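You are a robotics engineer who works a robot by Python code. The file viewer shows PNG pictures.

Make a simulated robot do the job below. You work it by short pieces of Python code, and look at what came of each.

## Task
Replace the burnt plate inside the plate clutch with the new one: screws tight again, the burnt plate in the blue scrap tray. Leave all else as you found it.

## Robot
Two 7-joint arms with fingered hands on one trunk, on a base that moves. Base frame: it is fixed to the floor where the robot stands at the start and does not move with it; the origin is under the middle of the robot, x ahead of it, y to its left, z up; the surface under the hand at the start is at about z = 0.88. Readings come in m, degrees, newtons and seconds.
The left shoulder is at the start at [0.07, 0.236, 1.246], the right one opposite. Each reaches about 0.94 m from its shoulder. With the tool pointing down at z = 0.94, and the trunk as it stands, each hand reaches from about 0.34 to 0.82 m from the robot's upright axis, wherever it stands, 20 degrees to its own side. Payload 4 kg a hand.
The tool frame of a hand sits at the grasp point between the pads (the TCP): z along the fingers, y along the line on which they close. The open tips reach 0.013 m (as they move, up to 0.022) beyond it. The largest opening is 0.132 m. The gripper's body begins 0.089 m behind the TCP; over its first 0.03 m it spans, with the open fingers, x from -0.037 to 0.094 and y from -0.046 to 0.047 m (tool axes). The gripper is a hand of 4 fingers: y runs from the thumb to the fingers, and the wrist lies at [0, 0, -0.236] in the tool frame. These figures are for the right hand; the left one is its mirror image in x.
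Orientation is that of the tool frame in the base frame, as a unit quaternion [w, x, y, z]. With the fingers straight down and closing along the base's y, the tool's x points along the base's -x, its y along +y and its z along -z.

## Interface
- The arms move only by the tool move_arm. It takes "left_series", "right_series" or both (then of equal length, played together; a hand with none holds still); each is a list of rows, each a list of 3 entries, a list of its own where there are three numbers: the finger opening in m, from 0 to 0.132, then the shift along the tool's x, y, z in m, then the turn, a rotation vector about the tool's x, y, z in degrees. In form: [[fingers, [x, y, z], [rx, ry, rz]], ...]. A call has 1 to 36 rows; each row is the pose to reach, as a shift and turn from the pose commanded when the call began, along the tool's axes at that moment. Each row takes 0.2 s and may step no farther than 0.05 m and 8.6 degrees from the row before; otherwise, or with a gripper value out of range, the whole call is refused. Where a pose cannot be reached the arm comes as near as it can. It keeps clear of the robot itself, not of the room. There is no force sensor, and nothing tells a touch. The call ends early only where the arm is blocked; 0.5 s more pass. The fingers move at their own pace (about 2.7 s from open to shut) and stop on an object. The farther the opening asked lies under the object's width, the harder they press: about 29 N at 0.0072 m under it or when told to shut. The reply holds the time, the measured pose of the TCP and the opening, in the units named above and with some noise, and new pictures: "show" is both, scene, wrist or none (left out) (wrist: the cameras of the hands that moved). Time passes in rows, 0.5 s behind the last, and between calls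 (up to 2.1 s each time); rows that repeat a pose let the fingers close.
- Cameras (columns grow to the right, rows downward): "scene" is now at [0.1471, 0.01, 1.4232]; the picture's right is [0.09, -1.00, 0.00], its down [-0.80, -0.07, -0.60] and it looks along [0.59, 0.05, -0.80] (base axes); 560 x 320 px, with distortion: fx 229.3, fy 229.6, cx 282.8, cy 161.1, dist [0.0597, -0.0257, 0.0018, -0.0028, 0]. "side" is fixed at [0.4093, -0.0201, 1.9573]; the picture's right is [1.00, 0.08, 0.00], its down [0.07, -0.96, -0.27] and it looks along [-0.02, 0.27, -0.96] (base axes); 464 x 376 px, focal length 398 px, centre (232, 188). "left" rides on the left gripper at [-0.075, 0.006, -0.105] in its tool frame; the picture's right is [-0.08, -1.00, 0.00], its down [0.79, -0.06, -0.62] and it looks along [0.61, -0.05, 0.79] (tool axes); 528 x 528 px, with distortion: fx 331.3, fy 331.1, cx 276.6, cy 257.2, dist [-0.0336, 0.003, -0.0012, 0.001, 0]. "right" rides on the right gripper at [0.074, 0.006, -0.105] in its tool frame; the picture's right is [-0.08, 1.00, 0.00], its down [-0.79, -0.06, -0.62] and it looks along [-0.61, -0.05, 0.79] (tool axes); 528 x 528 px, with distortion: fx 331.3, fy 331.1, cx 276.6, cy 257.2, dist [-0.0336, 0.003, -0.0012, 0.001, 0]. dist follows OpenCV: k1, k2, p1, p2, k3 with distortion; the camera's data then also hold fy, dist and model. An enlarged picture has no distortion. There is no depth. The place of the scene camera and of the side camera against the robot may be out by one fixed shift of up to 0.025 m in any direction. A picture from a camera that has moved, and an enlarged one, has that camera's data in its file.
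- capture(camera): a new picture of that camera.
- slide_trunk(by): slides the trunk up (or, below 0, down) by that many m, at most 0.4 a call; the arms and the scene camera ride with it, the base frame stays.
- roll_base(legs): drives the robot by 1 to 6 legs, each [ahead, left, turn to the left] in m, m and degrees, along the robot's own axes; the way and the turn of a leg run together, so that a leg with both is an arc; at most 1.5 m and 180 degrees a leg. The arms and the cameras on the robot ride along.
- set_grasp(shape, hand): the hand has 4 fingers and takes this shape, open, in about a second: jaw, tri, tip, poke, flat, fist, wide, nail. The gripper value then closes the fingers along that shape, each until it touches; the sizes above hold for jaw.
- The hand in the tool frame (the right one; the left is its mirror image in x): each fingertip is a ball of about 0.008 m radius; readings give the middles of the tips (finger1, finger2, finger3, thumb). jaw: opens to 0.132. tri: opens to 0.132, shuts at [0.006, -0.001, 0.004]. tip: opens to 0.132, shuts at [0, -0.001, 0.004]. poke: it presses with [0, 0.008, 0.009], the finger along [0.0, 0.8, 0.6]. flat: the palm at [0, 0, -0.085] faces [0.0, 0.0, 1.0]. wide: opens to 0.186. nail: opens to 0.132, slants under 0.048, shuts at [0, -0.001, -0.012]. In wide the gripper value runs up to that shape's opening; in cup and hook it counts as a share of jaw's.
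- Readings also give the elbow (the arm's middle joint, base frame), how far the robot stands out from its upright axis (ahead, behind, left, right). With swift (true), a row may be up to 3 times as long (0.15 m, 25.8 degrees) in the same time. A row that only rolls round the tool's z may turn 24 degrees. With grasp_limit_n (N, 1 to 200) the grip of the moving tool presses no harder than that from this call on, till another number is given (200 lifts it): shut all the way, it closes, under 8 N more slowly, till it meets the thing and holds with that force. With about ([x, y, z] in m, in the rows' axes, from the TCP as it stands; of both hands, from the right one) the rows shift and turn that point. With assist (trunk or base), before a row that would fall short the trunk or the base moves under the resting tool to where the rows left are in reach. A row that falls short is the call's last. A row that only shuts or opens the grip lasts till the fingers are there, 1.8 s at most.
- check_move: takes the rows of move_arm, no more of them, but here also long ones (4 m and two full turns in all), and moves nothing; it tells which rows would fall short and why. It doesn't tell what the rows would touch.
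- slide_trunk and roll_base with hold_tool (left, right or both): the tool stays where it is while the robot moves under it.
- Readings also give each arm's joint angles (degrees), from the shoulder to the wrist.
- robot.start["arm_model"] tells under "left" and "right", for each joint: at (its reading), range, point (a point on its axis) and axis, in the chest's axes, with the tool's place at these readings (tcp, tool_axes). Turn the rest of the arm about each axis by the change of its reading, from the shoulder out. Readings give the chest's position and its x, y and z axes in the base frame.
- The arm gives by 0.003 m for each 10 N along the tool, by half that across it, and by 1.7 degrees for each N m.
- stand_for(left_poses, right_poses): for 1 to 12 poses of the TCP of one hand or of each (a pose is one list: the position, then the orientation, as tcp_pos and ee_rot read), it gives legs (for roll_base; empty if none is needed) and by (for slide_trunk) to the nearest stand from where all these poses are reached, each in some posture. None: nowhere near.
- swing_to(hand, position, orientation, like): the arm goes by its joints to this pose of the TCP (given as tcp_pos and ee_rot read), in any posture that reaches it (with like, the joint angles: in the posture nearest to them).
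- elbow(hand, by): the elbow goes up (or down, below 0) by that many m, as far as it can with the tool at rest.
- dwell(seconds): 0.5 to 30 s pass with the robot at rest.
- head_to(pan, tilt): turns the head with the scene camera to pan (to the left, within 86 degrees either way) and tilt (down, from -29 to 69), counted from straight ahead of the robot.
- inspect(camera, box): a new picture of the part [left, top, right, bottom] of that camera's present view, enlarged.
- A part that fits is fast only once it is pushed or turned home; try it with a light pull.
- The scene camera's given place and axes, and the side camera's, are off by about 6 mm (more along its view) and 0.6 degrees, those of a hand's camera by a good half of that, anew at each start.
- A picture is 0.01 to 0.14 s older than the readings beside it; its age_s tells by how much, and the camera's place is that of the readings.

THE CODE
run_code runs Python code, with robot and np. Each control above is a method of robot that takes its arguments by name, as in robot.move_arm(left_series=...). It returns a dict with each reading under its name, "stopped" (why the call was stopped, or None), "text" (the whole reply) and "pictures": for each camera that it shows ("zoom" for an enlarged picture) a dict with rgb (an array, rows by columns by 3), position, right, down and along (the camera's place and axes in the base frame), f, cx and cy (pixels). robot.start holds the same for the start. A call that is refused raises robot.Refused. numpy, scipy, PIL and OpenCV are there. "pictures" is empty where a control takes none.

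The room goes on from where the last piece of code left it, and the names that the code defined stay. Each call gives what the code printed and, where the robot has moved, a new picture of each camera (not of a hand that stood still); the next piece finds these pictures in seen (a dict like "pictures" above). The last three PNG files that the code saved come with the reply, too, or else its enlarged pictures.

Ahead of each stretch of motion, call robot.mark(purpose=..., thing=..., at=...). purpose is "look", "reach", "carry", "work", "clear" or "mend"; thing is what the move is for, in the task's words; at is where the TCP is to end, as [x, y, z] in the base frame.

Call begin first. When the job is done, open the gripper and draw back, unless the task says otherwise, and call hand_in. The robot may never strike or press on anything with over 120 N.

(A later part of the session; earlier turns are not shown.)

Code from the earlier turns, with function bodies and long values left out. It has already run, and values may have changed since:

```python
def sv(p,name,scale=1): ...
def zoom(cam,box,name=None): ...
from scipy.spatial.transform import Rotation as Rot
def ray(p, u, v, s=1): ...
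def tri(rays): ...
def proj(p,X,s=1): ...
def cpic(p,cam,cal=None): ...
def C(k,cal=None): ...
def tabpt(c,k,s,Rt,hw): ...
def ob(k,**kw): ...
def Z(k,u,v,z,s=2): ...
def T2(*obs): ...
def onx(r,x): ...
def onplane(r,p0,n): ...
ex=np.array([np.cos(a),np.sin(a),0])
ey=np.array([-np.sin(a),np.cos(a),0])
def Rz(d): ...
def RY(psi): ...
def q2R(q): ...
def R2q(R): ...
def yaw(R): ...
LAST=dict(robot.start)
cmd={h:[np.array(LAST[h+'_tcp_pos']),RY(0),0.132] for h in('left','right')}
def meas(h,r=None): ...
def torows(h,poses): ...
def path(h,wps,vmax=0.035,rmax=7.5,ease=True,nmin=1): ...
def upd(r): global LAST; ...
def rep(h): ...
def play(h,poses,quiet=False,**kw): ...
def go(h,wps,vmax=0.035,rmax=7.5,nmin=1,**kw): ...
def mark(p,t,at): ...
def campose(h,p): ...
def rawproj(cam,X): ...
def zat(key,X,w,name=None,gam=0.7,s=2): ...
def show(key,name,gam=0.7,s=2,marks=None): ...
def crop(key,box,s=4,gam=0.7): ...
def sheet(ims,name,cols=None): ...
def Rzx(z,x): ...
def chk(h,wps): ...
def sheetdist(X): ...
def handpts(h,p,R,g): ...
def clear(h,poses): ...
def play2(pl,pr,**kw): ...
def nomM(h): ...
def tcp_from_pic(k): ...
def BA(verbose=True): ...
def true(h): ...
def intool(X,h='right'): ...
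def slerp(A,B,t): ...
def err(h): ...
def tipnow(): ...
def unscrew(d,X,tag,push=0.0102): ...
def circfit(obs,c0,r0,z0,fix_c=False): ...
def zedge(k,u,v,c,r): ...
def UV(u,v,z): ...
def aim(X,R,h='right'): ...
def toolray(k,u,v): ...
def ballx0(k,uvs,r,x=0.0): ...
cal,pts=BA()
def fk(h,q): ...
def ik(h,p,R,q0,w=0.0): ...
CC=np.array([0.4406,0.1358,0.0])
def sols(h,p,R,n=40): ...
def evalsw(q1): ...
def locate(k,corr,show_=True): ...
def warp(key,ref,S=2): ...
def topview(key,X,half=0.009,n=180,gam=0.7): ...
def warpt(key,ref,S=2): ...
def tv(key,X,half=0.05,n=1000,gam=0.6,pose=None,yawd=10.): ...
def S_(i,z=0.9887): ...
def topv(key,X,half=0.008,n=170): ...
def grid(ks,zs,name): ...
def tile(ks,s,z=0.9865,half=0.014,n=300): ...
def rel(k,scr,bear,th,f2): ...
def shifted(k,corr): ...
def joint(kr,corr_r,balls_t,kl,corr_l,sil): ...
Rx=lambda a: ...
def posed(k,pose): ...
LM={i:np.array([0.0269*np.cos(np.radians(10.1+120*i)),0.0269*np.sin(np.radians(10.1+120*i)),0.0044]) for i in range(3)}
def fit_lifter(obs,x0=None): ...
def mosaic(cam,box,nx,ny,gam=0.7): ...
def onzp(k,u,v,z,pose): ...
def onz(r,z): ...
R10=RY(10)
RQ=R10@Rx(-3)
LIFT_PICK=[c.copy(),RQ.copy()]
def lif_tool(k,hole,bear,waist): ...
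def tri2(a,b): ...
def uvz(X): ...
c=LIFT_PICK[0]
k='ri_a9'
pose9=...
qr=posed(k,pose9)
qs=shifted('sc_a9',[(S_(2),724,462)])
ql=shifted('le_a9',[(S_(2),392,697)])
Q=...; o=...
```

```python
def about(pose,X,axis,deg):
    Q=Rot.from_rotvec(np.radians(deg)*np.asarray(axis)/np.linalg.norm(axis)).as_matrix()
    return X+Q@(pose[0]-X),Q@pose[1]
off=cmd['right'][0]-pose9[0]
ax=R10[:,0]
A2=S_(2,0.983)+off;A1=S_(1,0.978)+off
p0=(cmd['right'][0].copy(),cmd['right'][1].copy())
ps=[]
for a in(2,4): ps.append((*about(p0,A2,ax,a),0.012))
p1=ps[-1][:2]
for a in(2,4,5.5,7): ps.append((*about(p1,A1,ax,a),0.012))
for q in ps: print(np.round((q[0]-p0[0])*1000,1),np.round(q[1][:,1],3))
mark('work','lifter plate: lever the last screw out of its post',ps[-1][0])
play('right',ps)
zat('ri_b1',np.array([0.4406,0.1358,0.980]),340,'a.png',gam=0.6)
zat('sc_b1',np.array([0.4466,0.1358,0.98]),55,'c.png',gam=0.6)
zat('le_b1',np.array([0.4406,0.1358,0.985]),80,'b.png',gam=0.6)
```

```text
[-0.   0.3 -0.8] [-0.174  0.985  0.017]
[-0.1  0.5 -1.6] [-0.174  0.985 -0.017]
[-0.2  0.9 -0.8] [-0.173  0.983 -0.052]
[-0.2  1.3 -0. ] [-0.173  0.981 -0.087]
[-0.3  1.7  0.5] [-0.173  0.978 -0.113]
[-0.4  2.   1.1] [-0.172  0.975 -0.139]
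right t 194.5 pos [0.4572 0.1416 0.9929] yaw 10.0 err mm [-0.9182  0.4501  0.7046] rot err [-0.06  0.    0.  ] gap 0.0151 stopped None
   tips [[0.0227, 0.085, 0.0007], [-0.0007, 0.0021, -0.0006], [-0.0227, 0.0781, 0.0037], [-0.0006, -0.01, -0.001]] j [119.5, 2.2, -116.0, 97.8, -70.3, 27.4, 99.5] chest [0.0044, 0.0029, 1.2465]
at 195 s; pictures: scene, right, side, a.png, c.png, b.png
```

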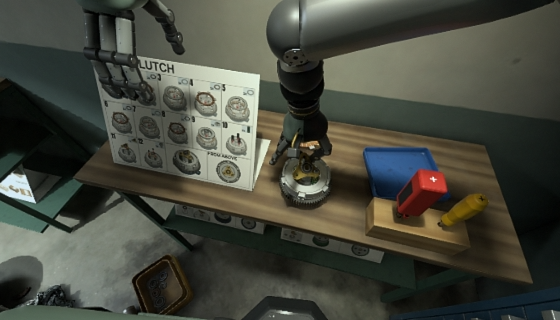

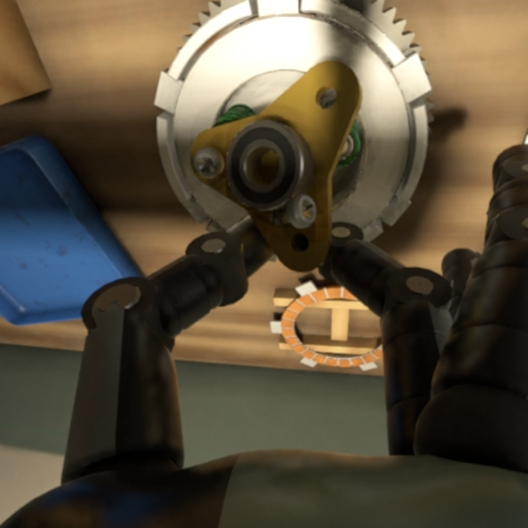

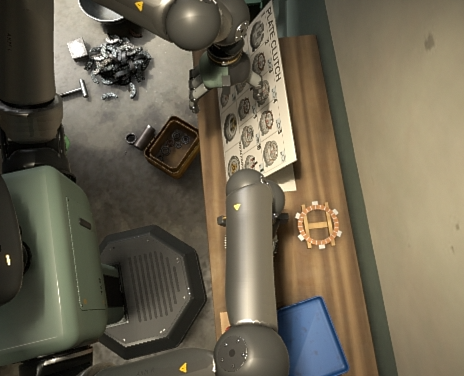

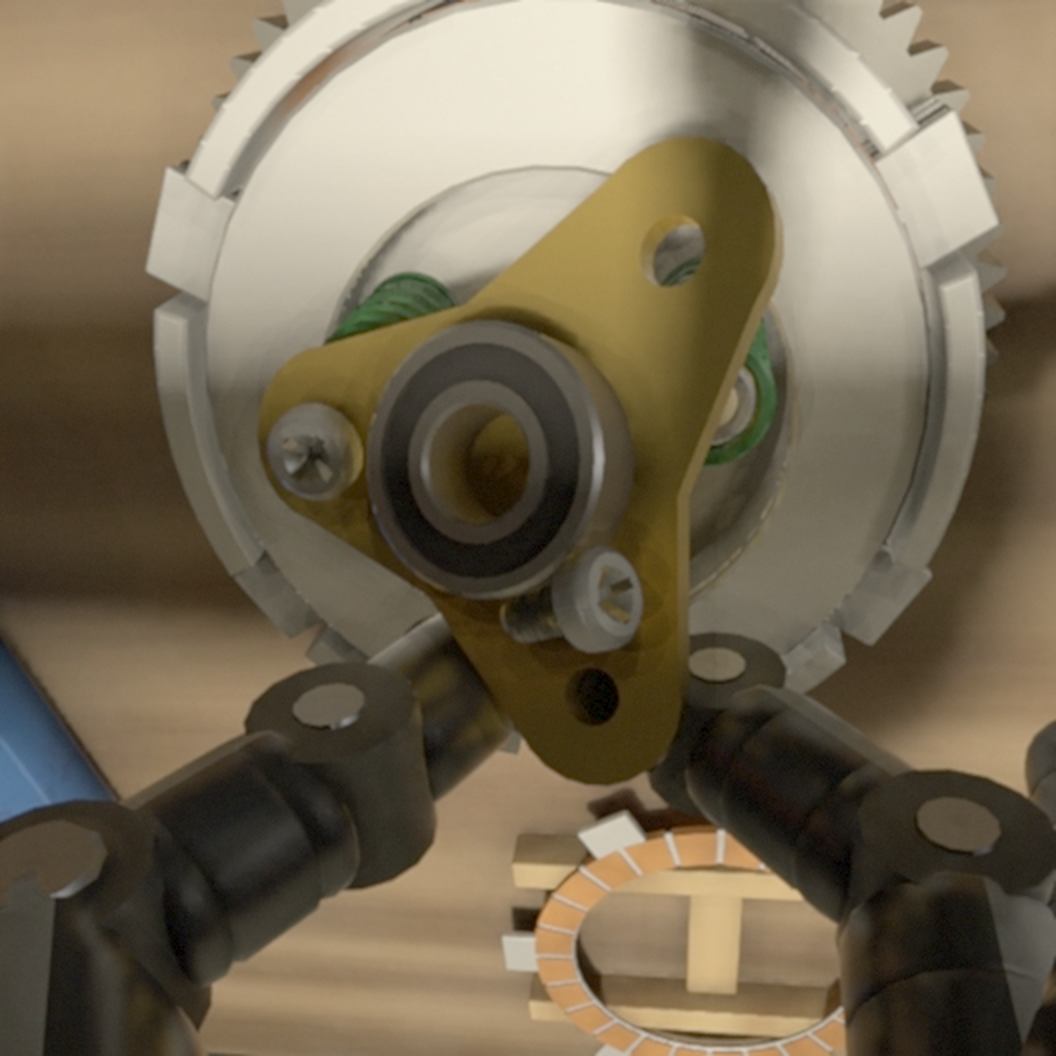

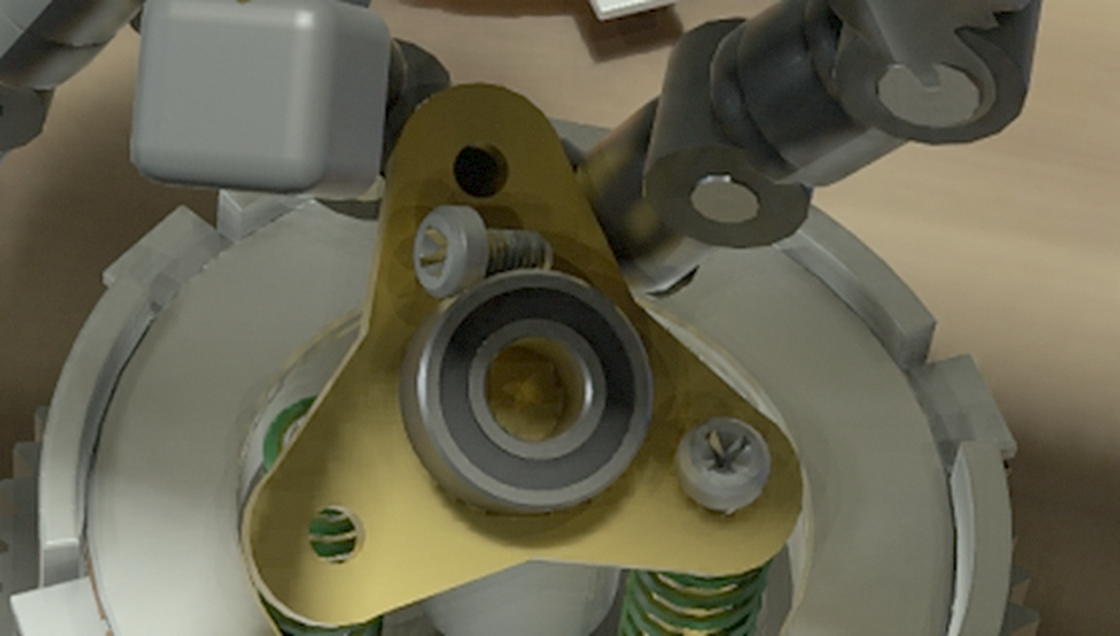

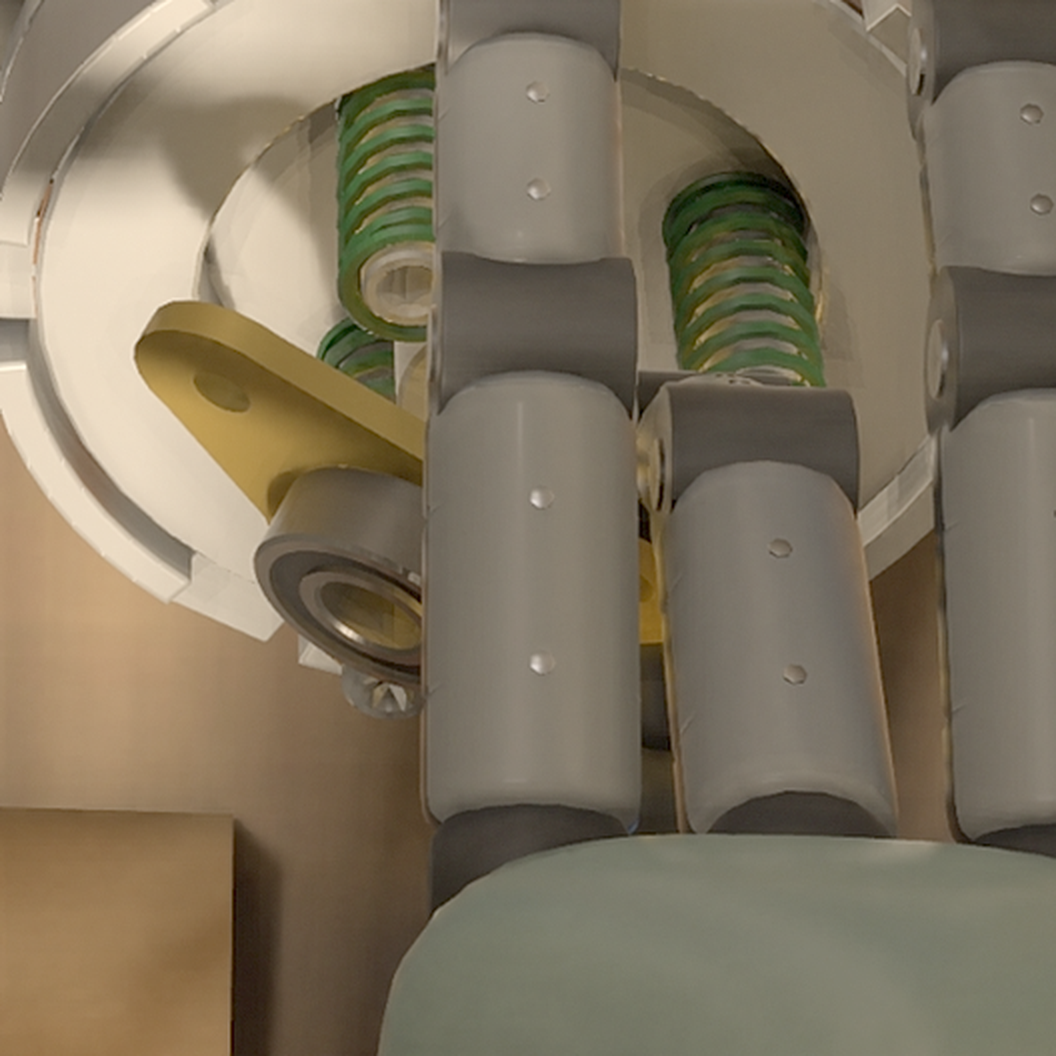

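```python
X=np.array([*CC[:2],0.99])
zat('ri_c1',X,330,'ri.png');zat('sc_c1',X,70,'sc.png');zat('le_c1',X,150,'le.png')
```

```text
at 195 s; pictures: ri.png, sc.png, le.png
```

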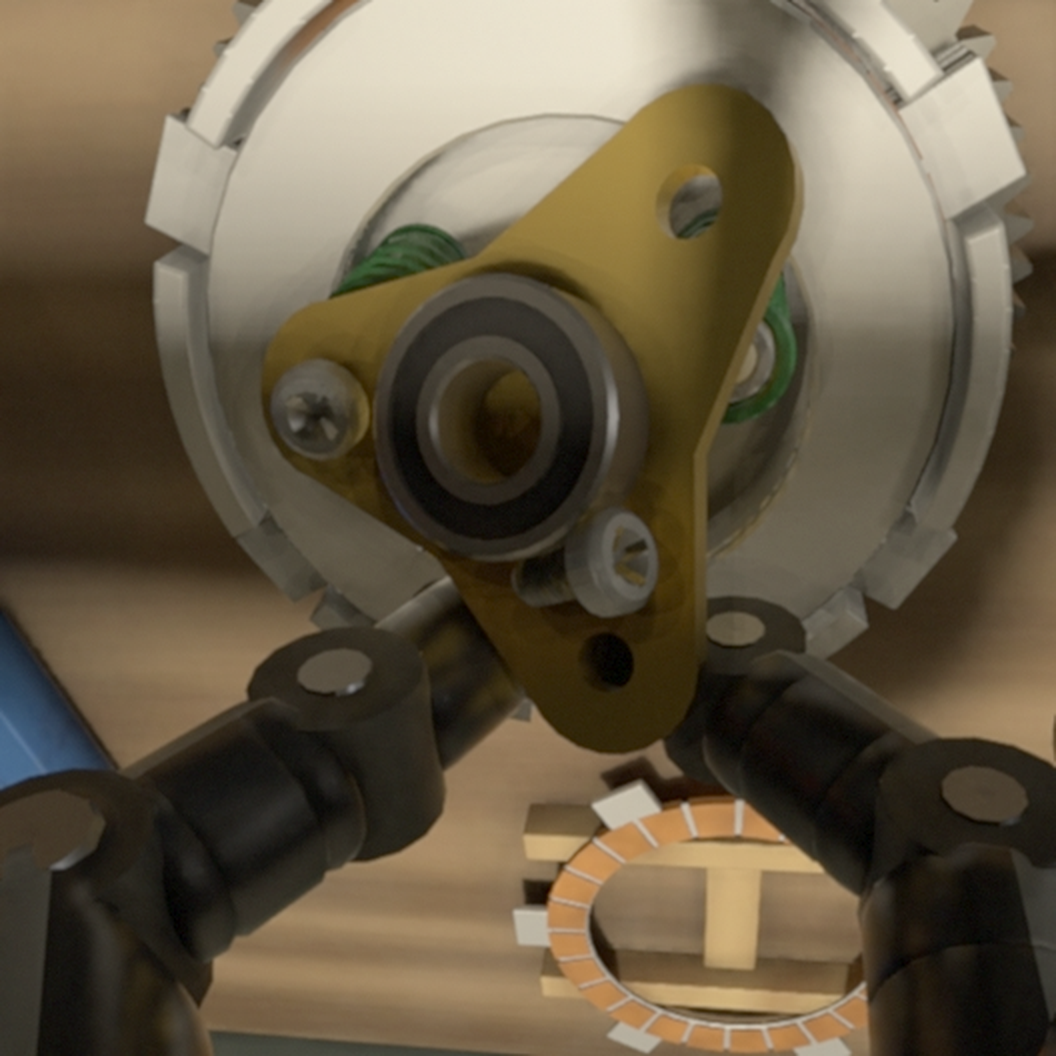

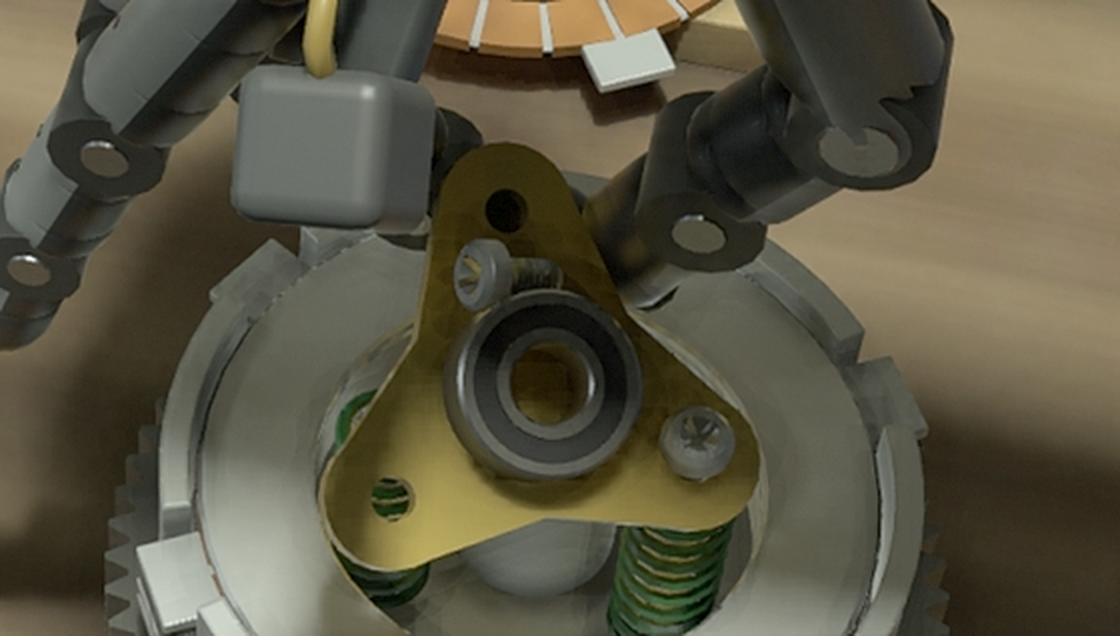

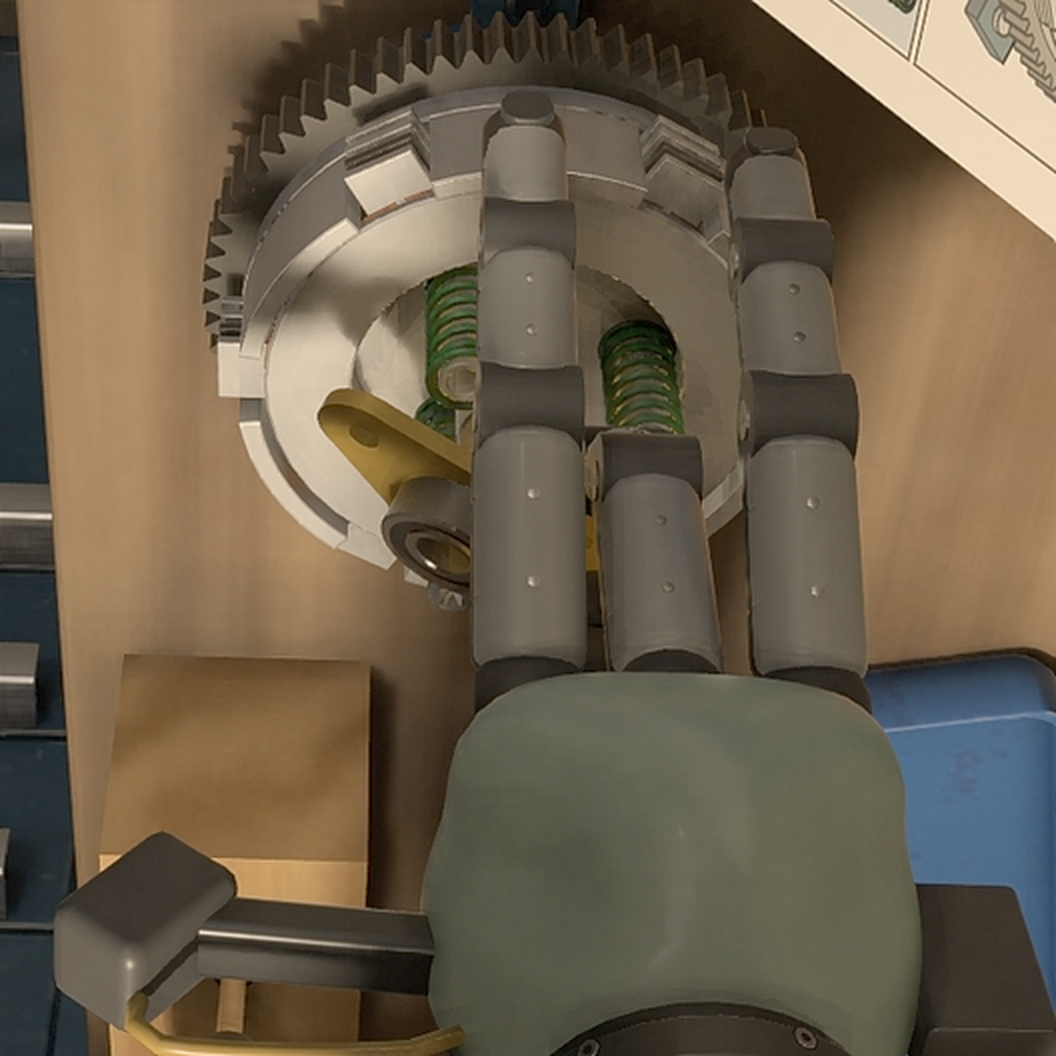

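```python
LM['h0']=np.array([0.0265,0.0047,0]);LM['h2']=np.array([-0.0092,-0.0253,0])
qr,qs,ql=C('ri_c1'),C('sc_c1'),C('le_c1')
obs=[(qr,'b',490,420,1),(qr,'h1',690,202,1),(qr,'h0',606,661,1),(qs,'b',548,385,1),(qs,'h1',392,498,1),(qs,'h0',506,211,1),(ql,'h1',365,436,1),(ql,'b',440,549,0.5)]
pL,QL=fit_lifter(obs)
print(uvz(pL),np.degrees(Rot.from_matrix(QL).as_rotvec()),'tilt',np.degrees(np.arccos(QL[2,2])),'normal uv',QL[:,2]@ex,QL[:,2]@ey)
for n in('h0','h1','h2','b'): print(n,uvz(pL+QL@LM[n]))
for i in range(3): print('post',i,uvz(S_(i,0.9753)))
print('S2 head',*[ (uvz(X),e) for X,e in [tri2(ray(qr,310,412,2),ray(qs,700,440,2))]])
print('S0 head',*[ (uvz(X),e) for X,e in [tri2(ray(qr,630,556,2),ray(qs,470,277,2))]])
print('S0 tip',*[ (uvz(X),e) for X,e in [tri2(ray(qr,520,580,2),ray(qs,560,275,2))]])
print({k:v for k,v in LAST.items() if k not in('pictures','text')})
```

```text
res [ 2.2 -4.2  1.9  3.1  3.8 -3.9  4.8 -1.1  3.4 -2.   2.3 -2.4 -2.   0.7 -0.5  4.2]
[-13.6   2.  990.3] [ 18.7511 -29.053   24.0068] tilt 34.31674928333318 normal uv -0.46058626492896626 -0.32510630143711183
h0 [   7.1   10.7 1005.2]
h1 [-34.3  18.4 985.2]
h2 [-13.5 -23.  980.5]
b [-18.2  -1.2 998.6]
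post 0 [ 26.9   0.  975.3]
post 1 [-13.5  23.3 975.3]
post 2 [-13.4 -23.3 975.3]
S2 head (array([-15.6, -24.2, 988.9]), 0.63)
S0 head (array([  -6. ,   13.5, 1004.9]), 0.57)
S0 tip (array([  -1.5,    1. , 1003. ]), 0.12)
{'stopped': None, 'time_s': 194.5, 'left_tcp_pos': [0.3581, 0.385, 1.228], 'left_ee_rot': [0.002, 0.755, -0.656, 0.0], 'left_finger_gap': 0.1094, 'left_shape': 'jaw', 'left_fingertips': [[-0.0233, 0.0626, 0.0057], [0.0001, 0.063, 0.0048], [0.023, 0.062, 0.0059], [-0.0002, -0.0649, 0.0034]], 'left_joint angles': [-21.5, 146.1, 46.0, 106.0, -81.1, 50.9, -46.2], 'left_elbow': [0.063, 0.4517, 1.5195], 'right_tcp_pos': [0.4572, 0.1416, 0.9929], 'right_ee_rot': [0.006, -0.087, 0.994, -0.07], 'right_finger_gap': 0.0151, 'right_shape': 'tip', 'right_fingertips': [[0.0227, 0.085, 0.0007], [-0.0007, 0.0021, -0.0006], [-0.0227, 0.0781, 0.0037], [-0.0006, -0.01, -0.001]], 'right_joint angles': [119.5, 2.2, -116.0, 97.8, -70.3, 27.4, 99.5], 'right_elbow': [0.4323, -0.089, 1.4064], "right joints allow a turn about the tool's z of": [70.0, -230.0], 'trunk travel left (down, up)': [-0.726, 0.214], 'robot x, y, heading': [-0.0007, 0.0045, 17.9], 'stands out': [0.54, 0.288, 0.494, 0.305], 'chest position': [0.0044, 0.0029, 1.2465], 'chest axes': [[0.9507, 0.3101, -0.0041], [-0.3101, 0.9507, -0.001], [0.0036, 0.0022, 1.0]], 'head pan, tilt': [5.3, 53.1]}
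at 195 s; pictures: none, as the robot has not moved
```

```python
X=S_(2,0.985)
zat('ri_c2',X,100,'ri.png');zat('sc_c2',X,30,'sc.png');zat('si_c2',np.array([*CC[:2],0.99]),70,'si.png')
```

```text
at 195 s; pictures: ri.png, sc.png, si.png
```

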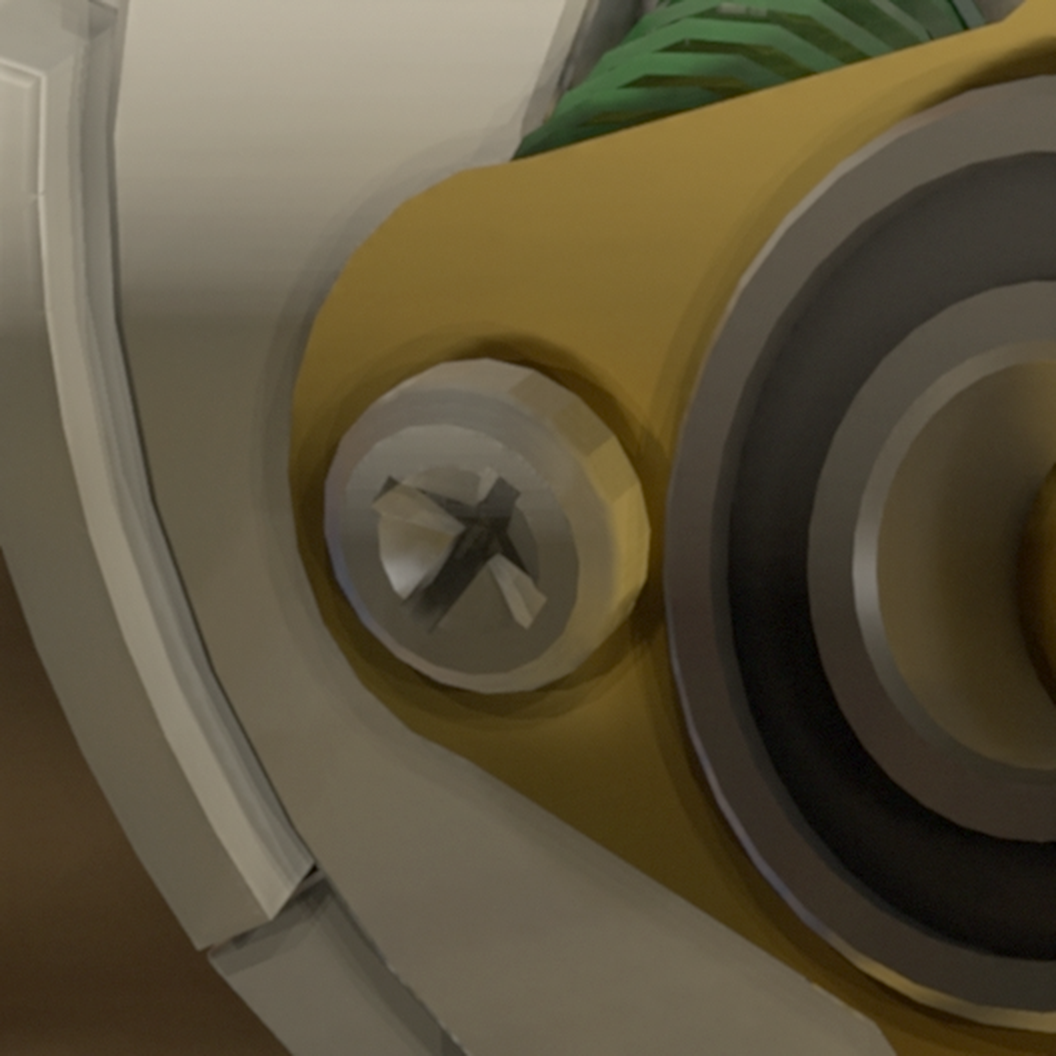

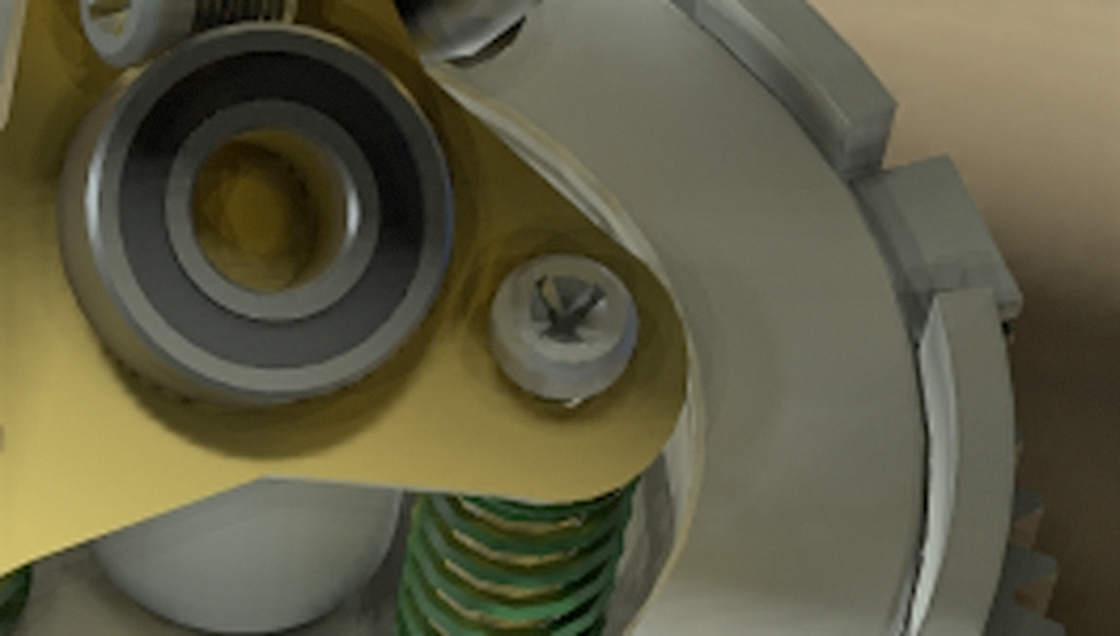

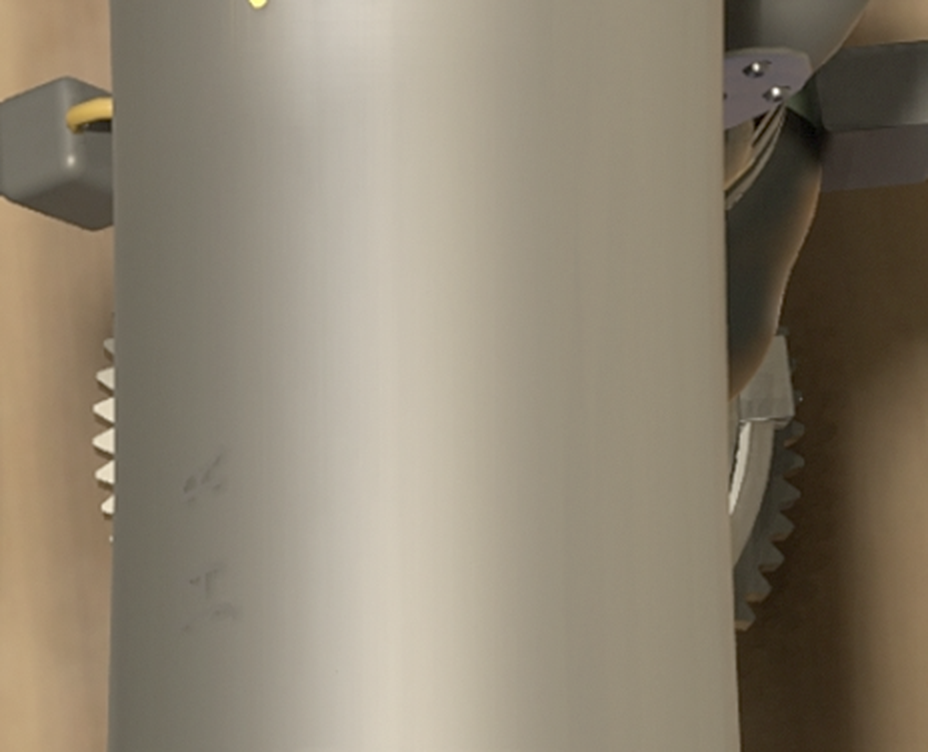

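```python
p0,R0p=tcp_from_pic('ri_c1');print(uvz(p0))
def w2t(X,pose): return pose[1].T@(X-pose[0])
pose=(p0,R0p)
for nm,(u,v),xx in [('fDIP',(735,630),0.0095),('tDIP',(335,672),0.0105),('fPIP',(985,795),0.0105),('tPIP',(35,828),0.0115)]:
    o,d=ray(qr,u,v,2);o=w2t(o,pose);d=R0p.T@d;t=(xx-o[0])/d[0];T=o+t*d;print(nm,np.round(T*1000,1),uvz(p0+R0p@(T*[0,1,1])))
print('tDIP tri',[(np.round(w2t(X,pose)*1000,1),e) for X,e in [tri2(ray(qr,335,672,2),ray(qs,698,234,2))]])
for t in LAST['right_fingertips']: print(uvz(p0+R0p@np.array(t)))
for n,X in [('h0',LM['h0']),('lobe tip',LM['h0']*36.9/26.9),('centre',np.zeros(3))]: print(n,np.round(w2t(pL+QL@X,pose)*1000,1))
```

```text
[ 13.7   1.1 993.8]
fDIP [  9.5  21.4 -13.2] [  13.7   24.2 1003.8]
tDIP [ 10.5 -21.3 -18. ] [  13.6  -17.5 1014.6]
fPIP [ 10.5  38.2 -41.8] [  13.6   44.8 1029.8]
tPIP [ 11.5 -44.6 -40.7] [  13.6  -37.3 1040.3]
tDIP tri [(array([ 10.3, -21.5, -17. ]), 0.49)]
[ -9.   85.1 981.1]
[ 14.4   3.2 994.1]
[ 36.4  77.9 979.1]
[ 14.3  -8.7 996.2]
h0 [  6.6   7.9 -12.7]
lobe tip [ -1.1  10.3 -18.7]
centre [27.2  1.4  3.2]
at 195 s; pictures: none, as the robot has not moved
```

```python
print(uvz(cmd['right'][0]))
tgt=UV(0.0200,0.0010,0.9885);Rt=R10@Rx(-8)
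mark('mend','lifter plate: lower it back on the posts',UV(0.019,0.001,0.97))
go('right',[(tgt,Rt,0.012)],nmin=10)
X=np.array([*CC[:2],0.99])
zat('ri_c3',X,330,'ri.png');zat('sc_c3',X,70,'sc.png');zat('le_c3',X,110,'le.png')
print(LAST['right_fingertips'])
```

```text
[ 18.2   2.2 992.2]
right t 197.1 pos [0.4585 0.1396 0.9902] yaw 9.9 err mm [-1.6225 -0.6578  1.7   ] rot err [-0.06 -0.01 -0.11] gap 0.011 stopped None
   tips [[0.023, 0.1022, -0.011], [0.0, 0.0133, 0.0061], [-0.0222, 0.1022, -0.0118], [-0.0005, -0.0152, 0.0027]] j [116.2, 17.7, -112.6, 108.7, -60.4, 17.6, 100.4] chest [0.0041, 0.0028, 1.2457]
[[0.023, 0.1022, -0.011], [0.0, 0.0133, 0.0061], [-0.0222, 0.1022, -0.0118], [-0.0005, -0.0152, 0.0027]]
at 197 s; pictures: scene, right, side, ri.png, sc.png, le.png
```

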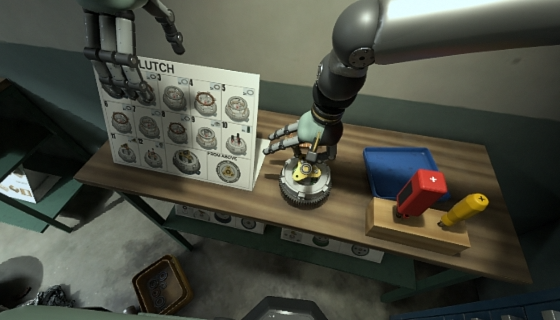

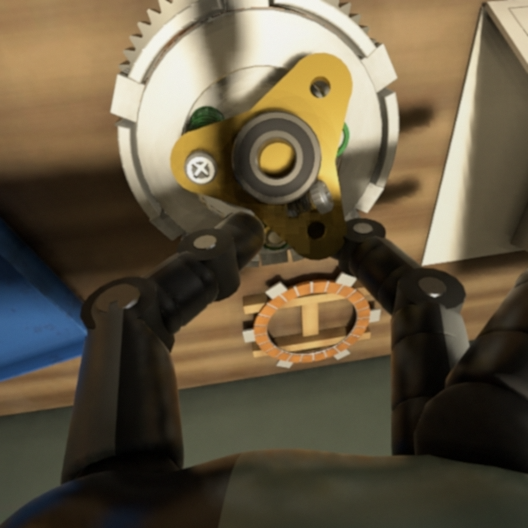

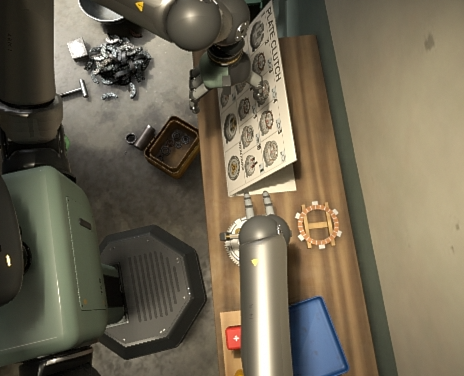

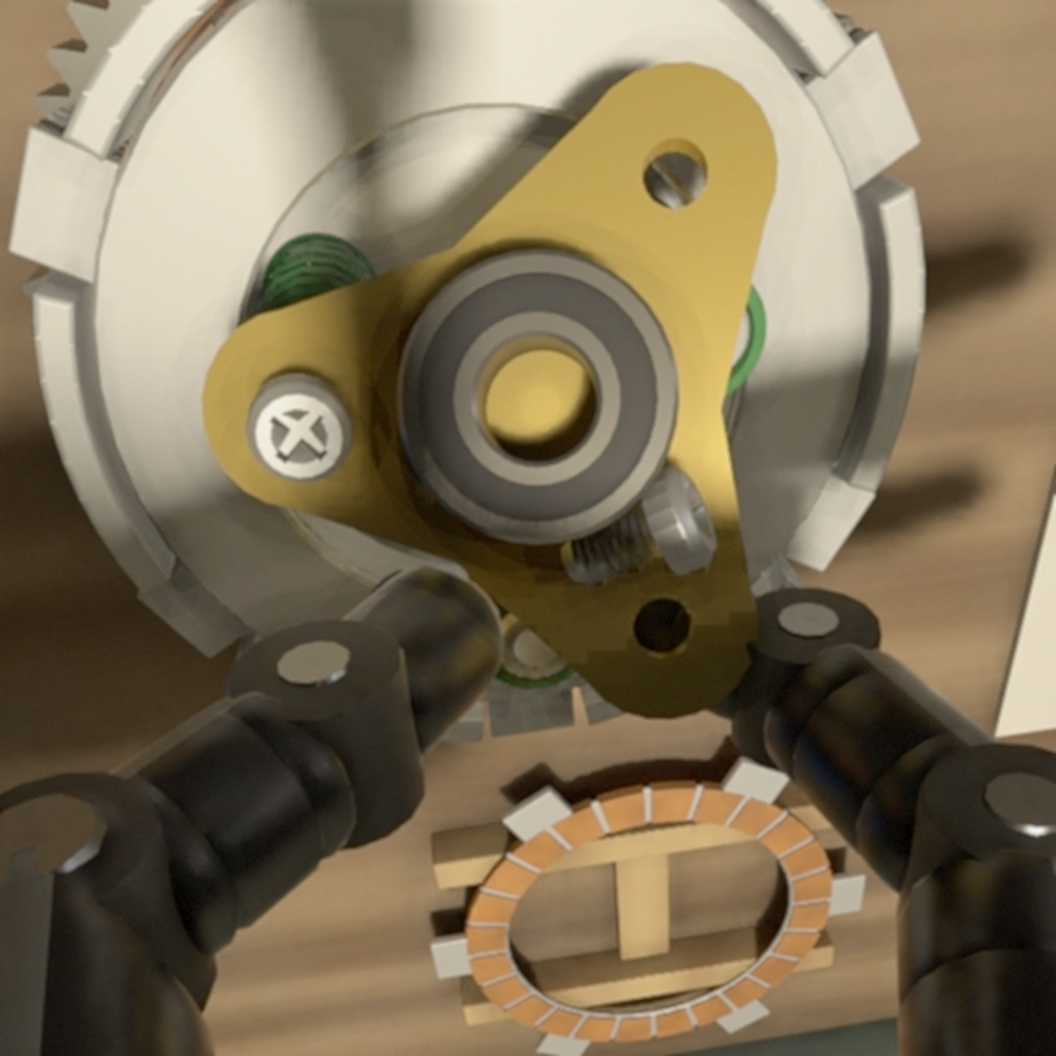

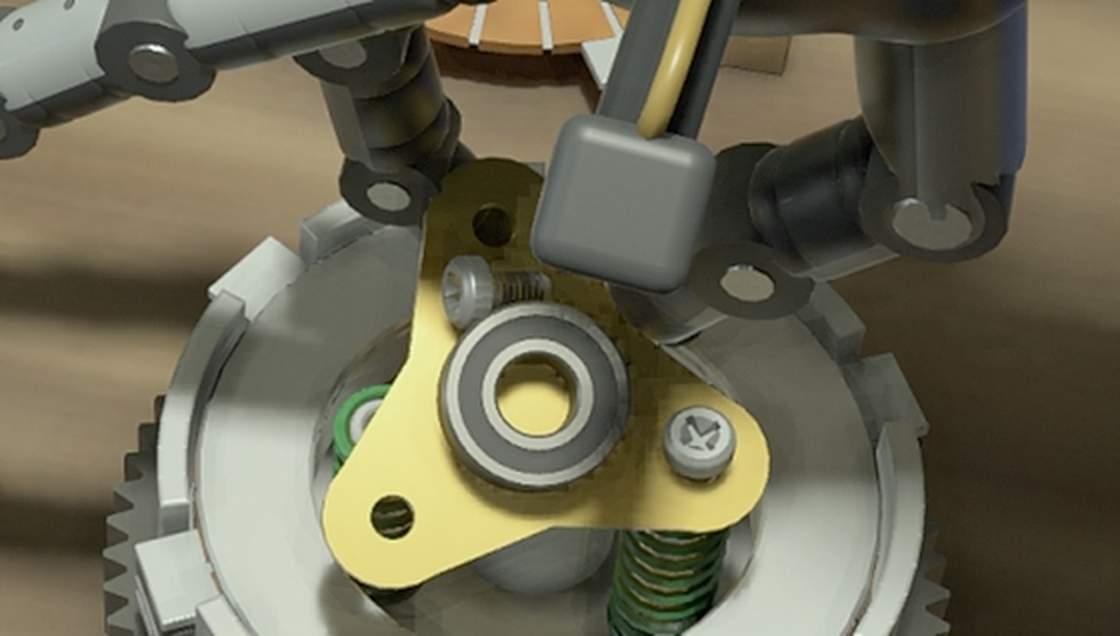

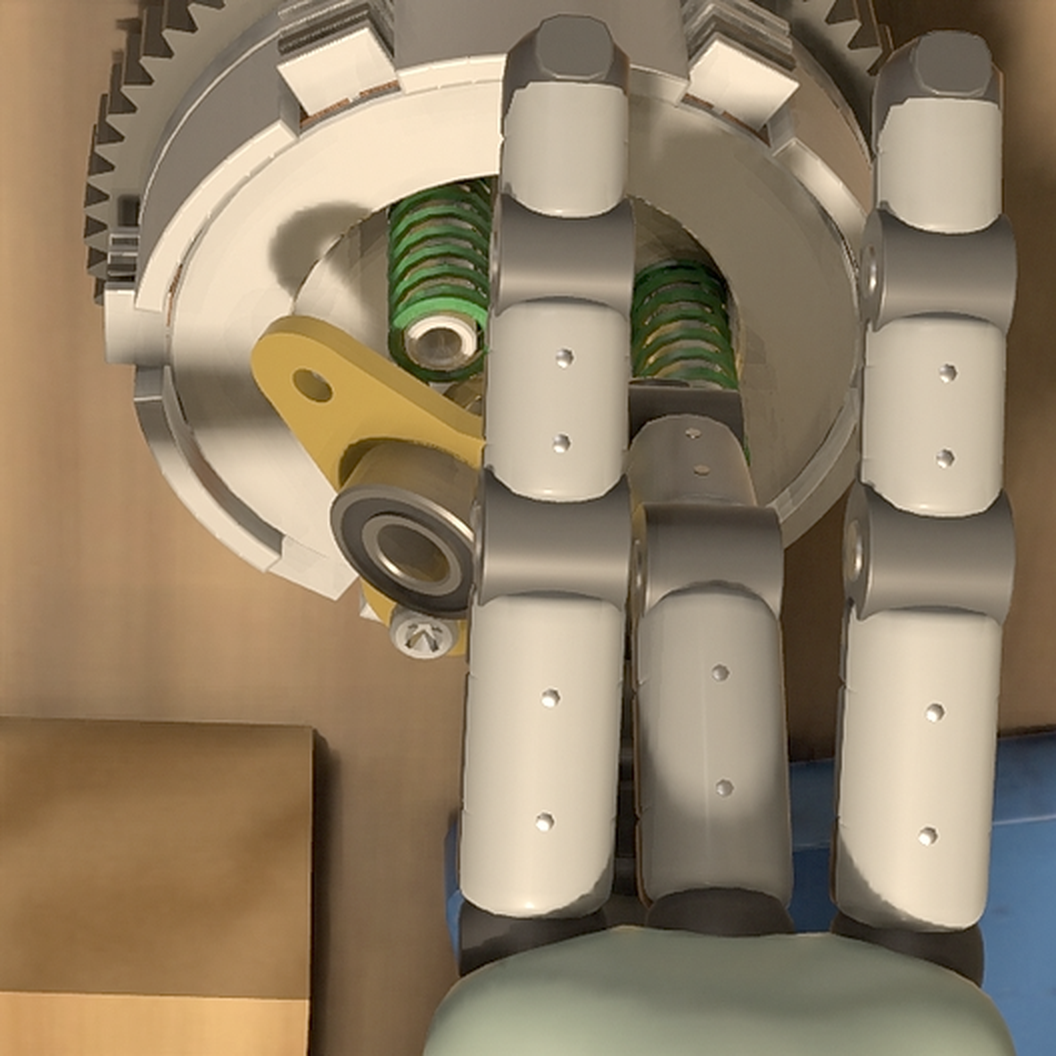

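```python
qr,qs,ql=C('ri_c3'),C('sc_c3'),C('le_c3')
obs=[(qr,'b',537,399,1),(qr,'h1',675,173,1),(qr,'h0',661,626,1),(qs,'b',533,394,1),(qs,'h1',392,517,1),(qs,'h0',493,226,1),(ql,'h1',312,385,1),(ql,'b',412,551,1)]
pL,QL=fit_lifter(obs)
def lrep():
    print(uvz(pL),np.degrees(Rot.from_matrix(QL).as_rotvec()),'tilt',np.degrees(np.arccos(QL[2,2])),'normal uv',QL[:,2]@ex,QL[:,2]@ey)
    for n in('h0','h1','h2','b'): print(n,uvz(pL+QL@LM[n]))
lrep()
print('S2 head',*[ (uvz(X),e) for X,e in [tri2(ray(ql,422,637,2),ray(qs,700,432,2))]])
pose=tcp_from_pic('ri_c3');print(uvz(pose[0]))
for t in LAST['right_fingertips']: print(uvz(pose[0]+pose[1]@np.array(t)))
for n,X in [('h0',LM['h0']),('lobe tip',LM['h0']*36.9/26.9),('centre',np.zeros(3))]: print(n,np.round(w2t(pL+QL@X,pose)*1000,1))
```

```text
res [-1.2  0.8 -3.  -1.4 -1.1 -1.6  2.5 -6.2 -0.2 -5.7  0.4 -4.1 -5.5 -5.8 -4.2 -3.6]
[-13.5   2.6 987.6] [  7.0072 -26.6669  23.6977] tilt 27.371452364605545 normal uv -0.44012651082573007 -0.1329116131775877
h0 [  8.1  12.7 999.9]
h1 [-33.6  18.8 980.1]
h2 [-15.2 -23.9 982.9]
b [-17.9   1.2 996.5]
S2 head (array([-14.6, -23.9, 989.8]), 0.61)
[ 16.8   0.9 988.8]
[  -5.9  100.7 1013.7]
[ 16.9  14.9 984.6]
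[  39.3  100.5 1014.6]
[ 17.3 -13.8 984.1]
h0 [ 8.7 13.2 -9.4]
lobe tip [  0.7  17.6 -13.4]
centre [30.4  1.4  1.4]
at 197 s; pictures: none, as the robot has not moved
```

```python
tgt=UV(0.0200,-0.0015,0.9785);Rt=R10@Rx(-10)
go('right',[(tgt,Rt,0.016)],nmin=9)
X=np.array([*CC[:2],0.985])
zat('ri_c4',X,330,'ri.png');zat('sc_c4',X,70,'sc.png');zat('le_c4',X,110,'le.png')
```

```text
right t 199.1 pos [0.4584 0.1383 0.9796] yaw 9.7 err mm [-2.1566  0.5042  1.1   ] rot err [-0.31 -0.18 -0.34] gap 0.0164 stopped None
   tips [[0.023, 0.1022, -0.011], [-0.0003, 0.0176, 0.0048], [-0.0222, 0.1022, -0.0118], [-0.001, -0.0171, 0.0032]] j [114.7, 19.7, -112.9, 110.2, -58.8, 15.1, 100.1] chest [0.0042, 0.0029, 1.2457]
at 199 s; pictures: scene, right, side, ri.png, sc.png, le.png
```

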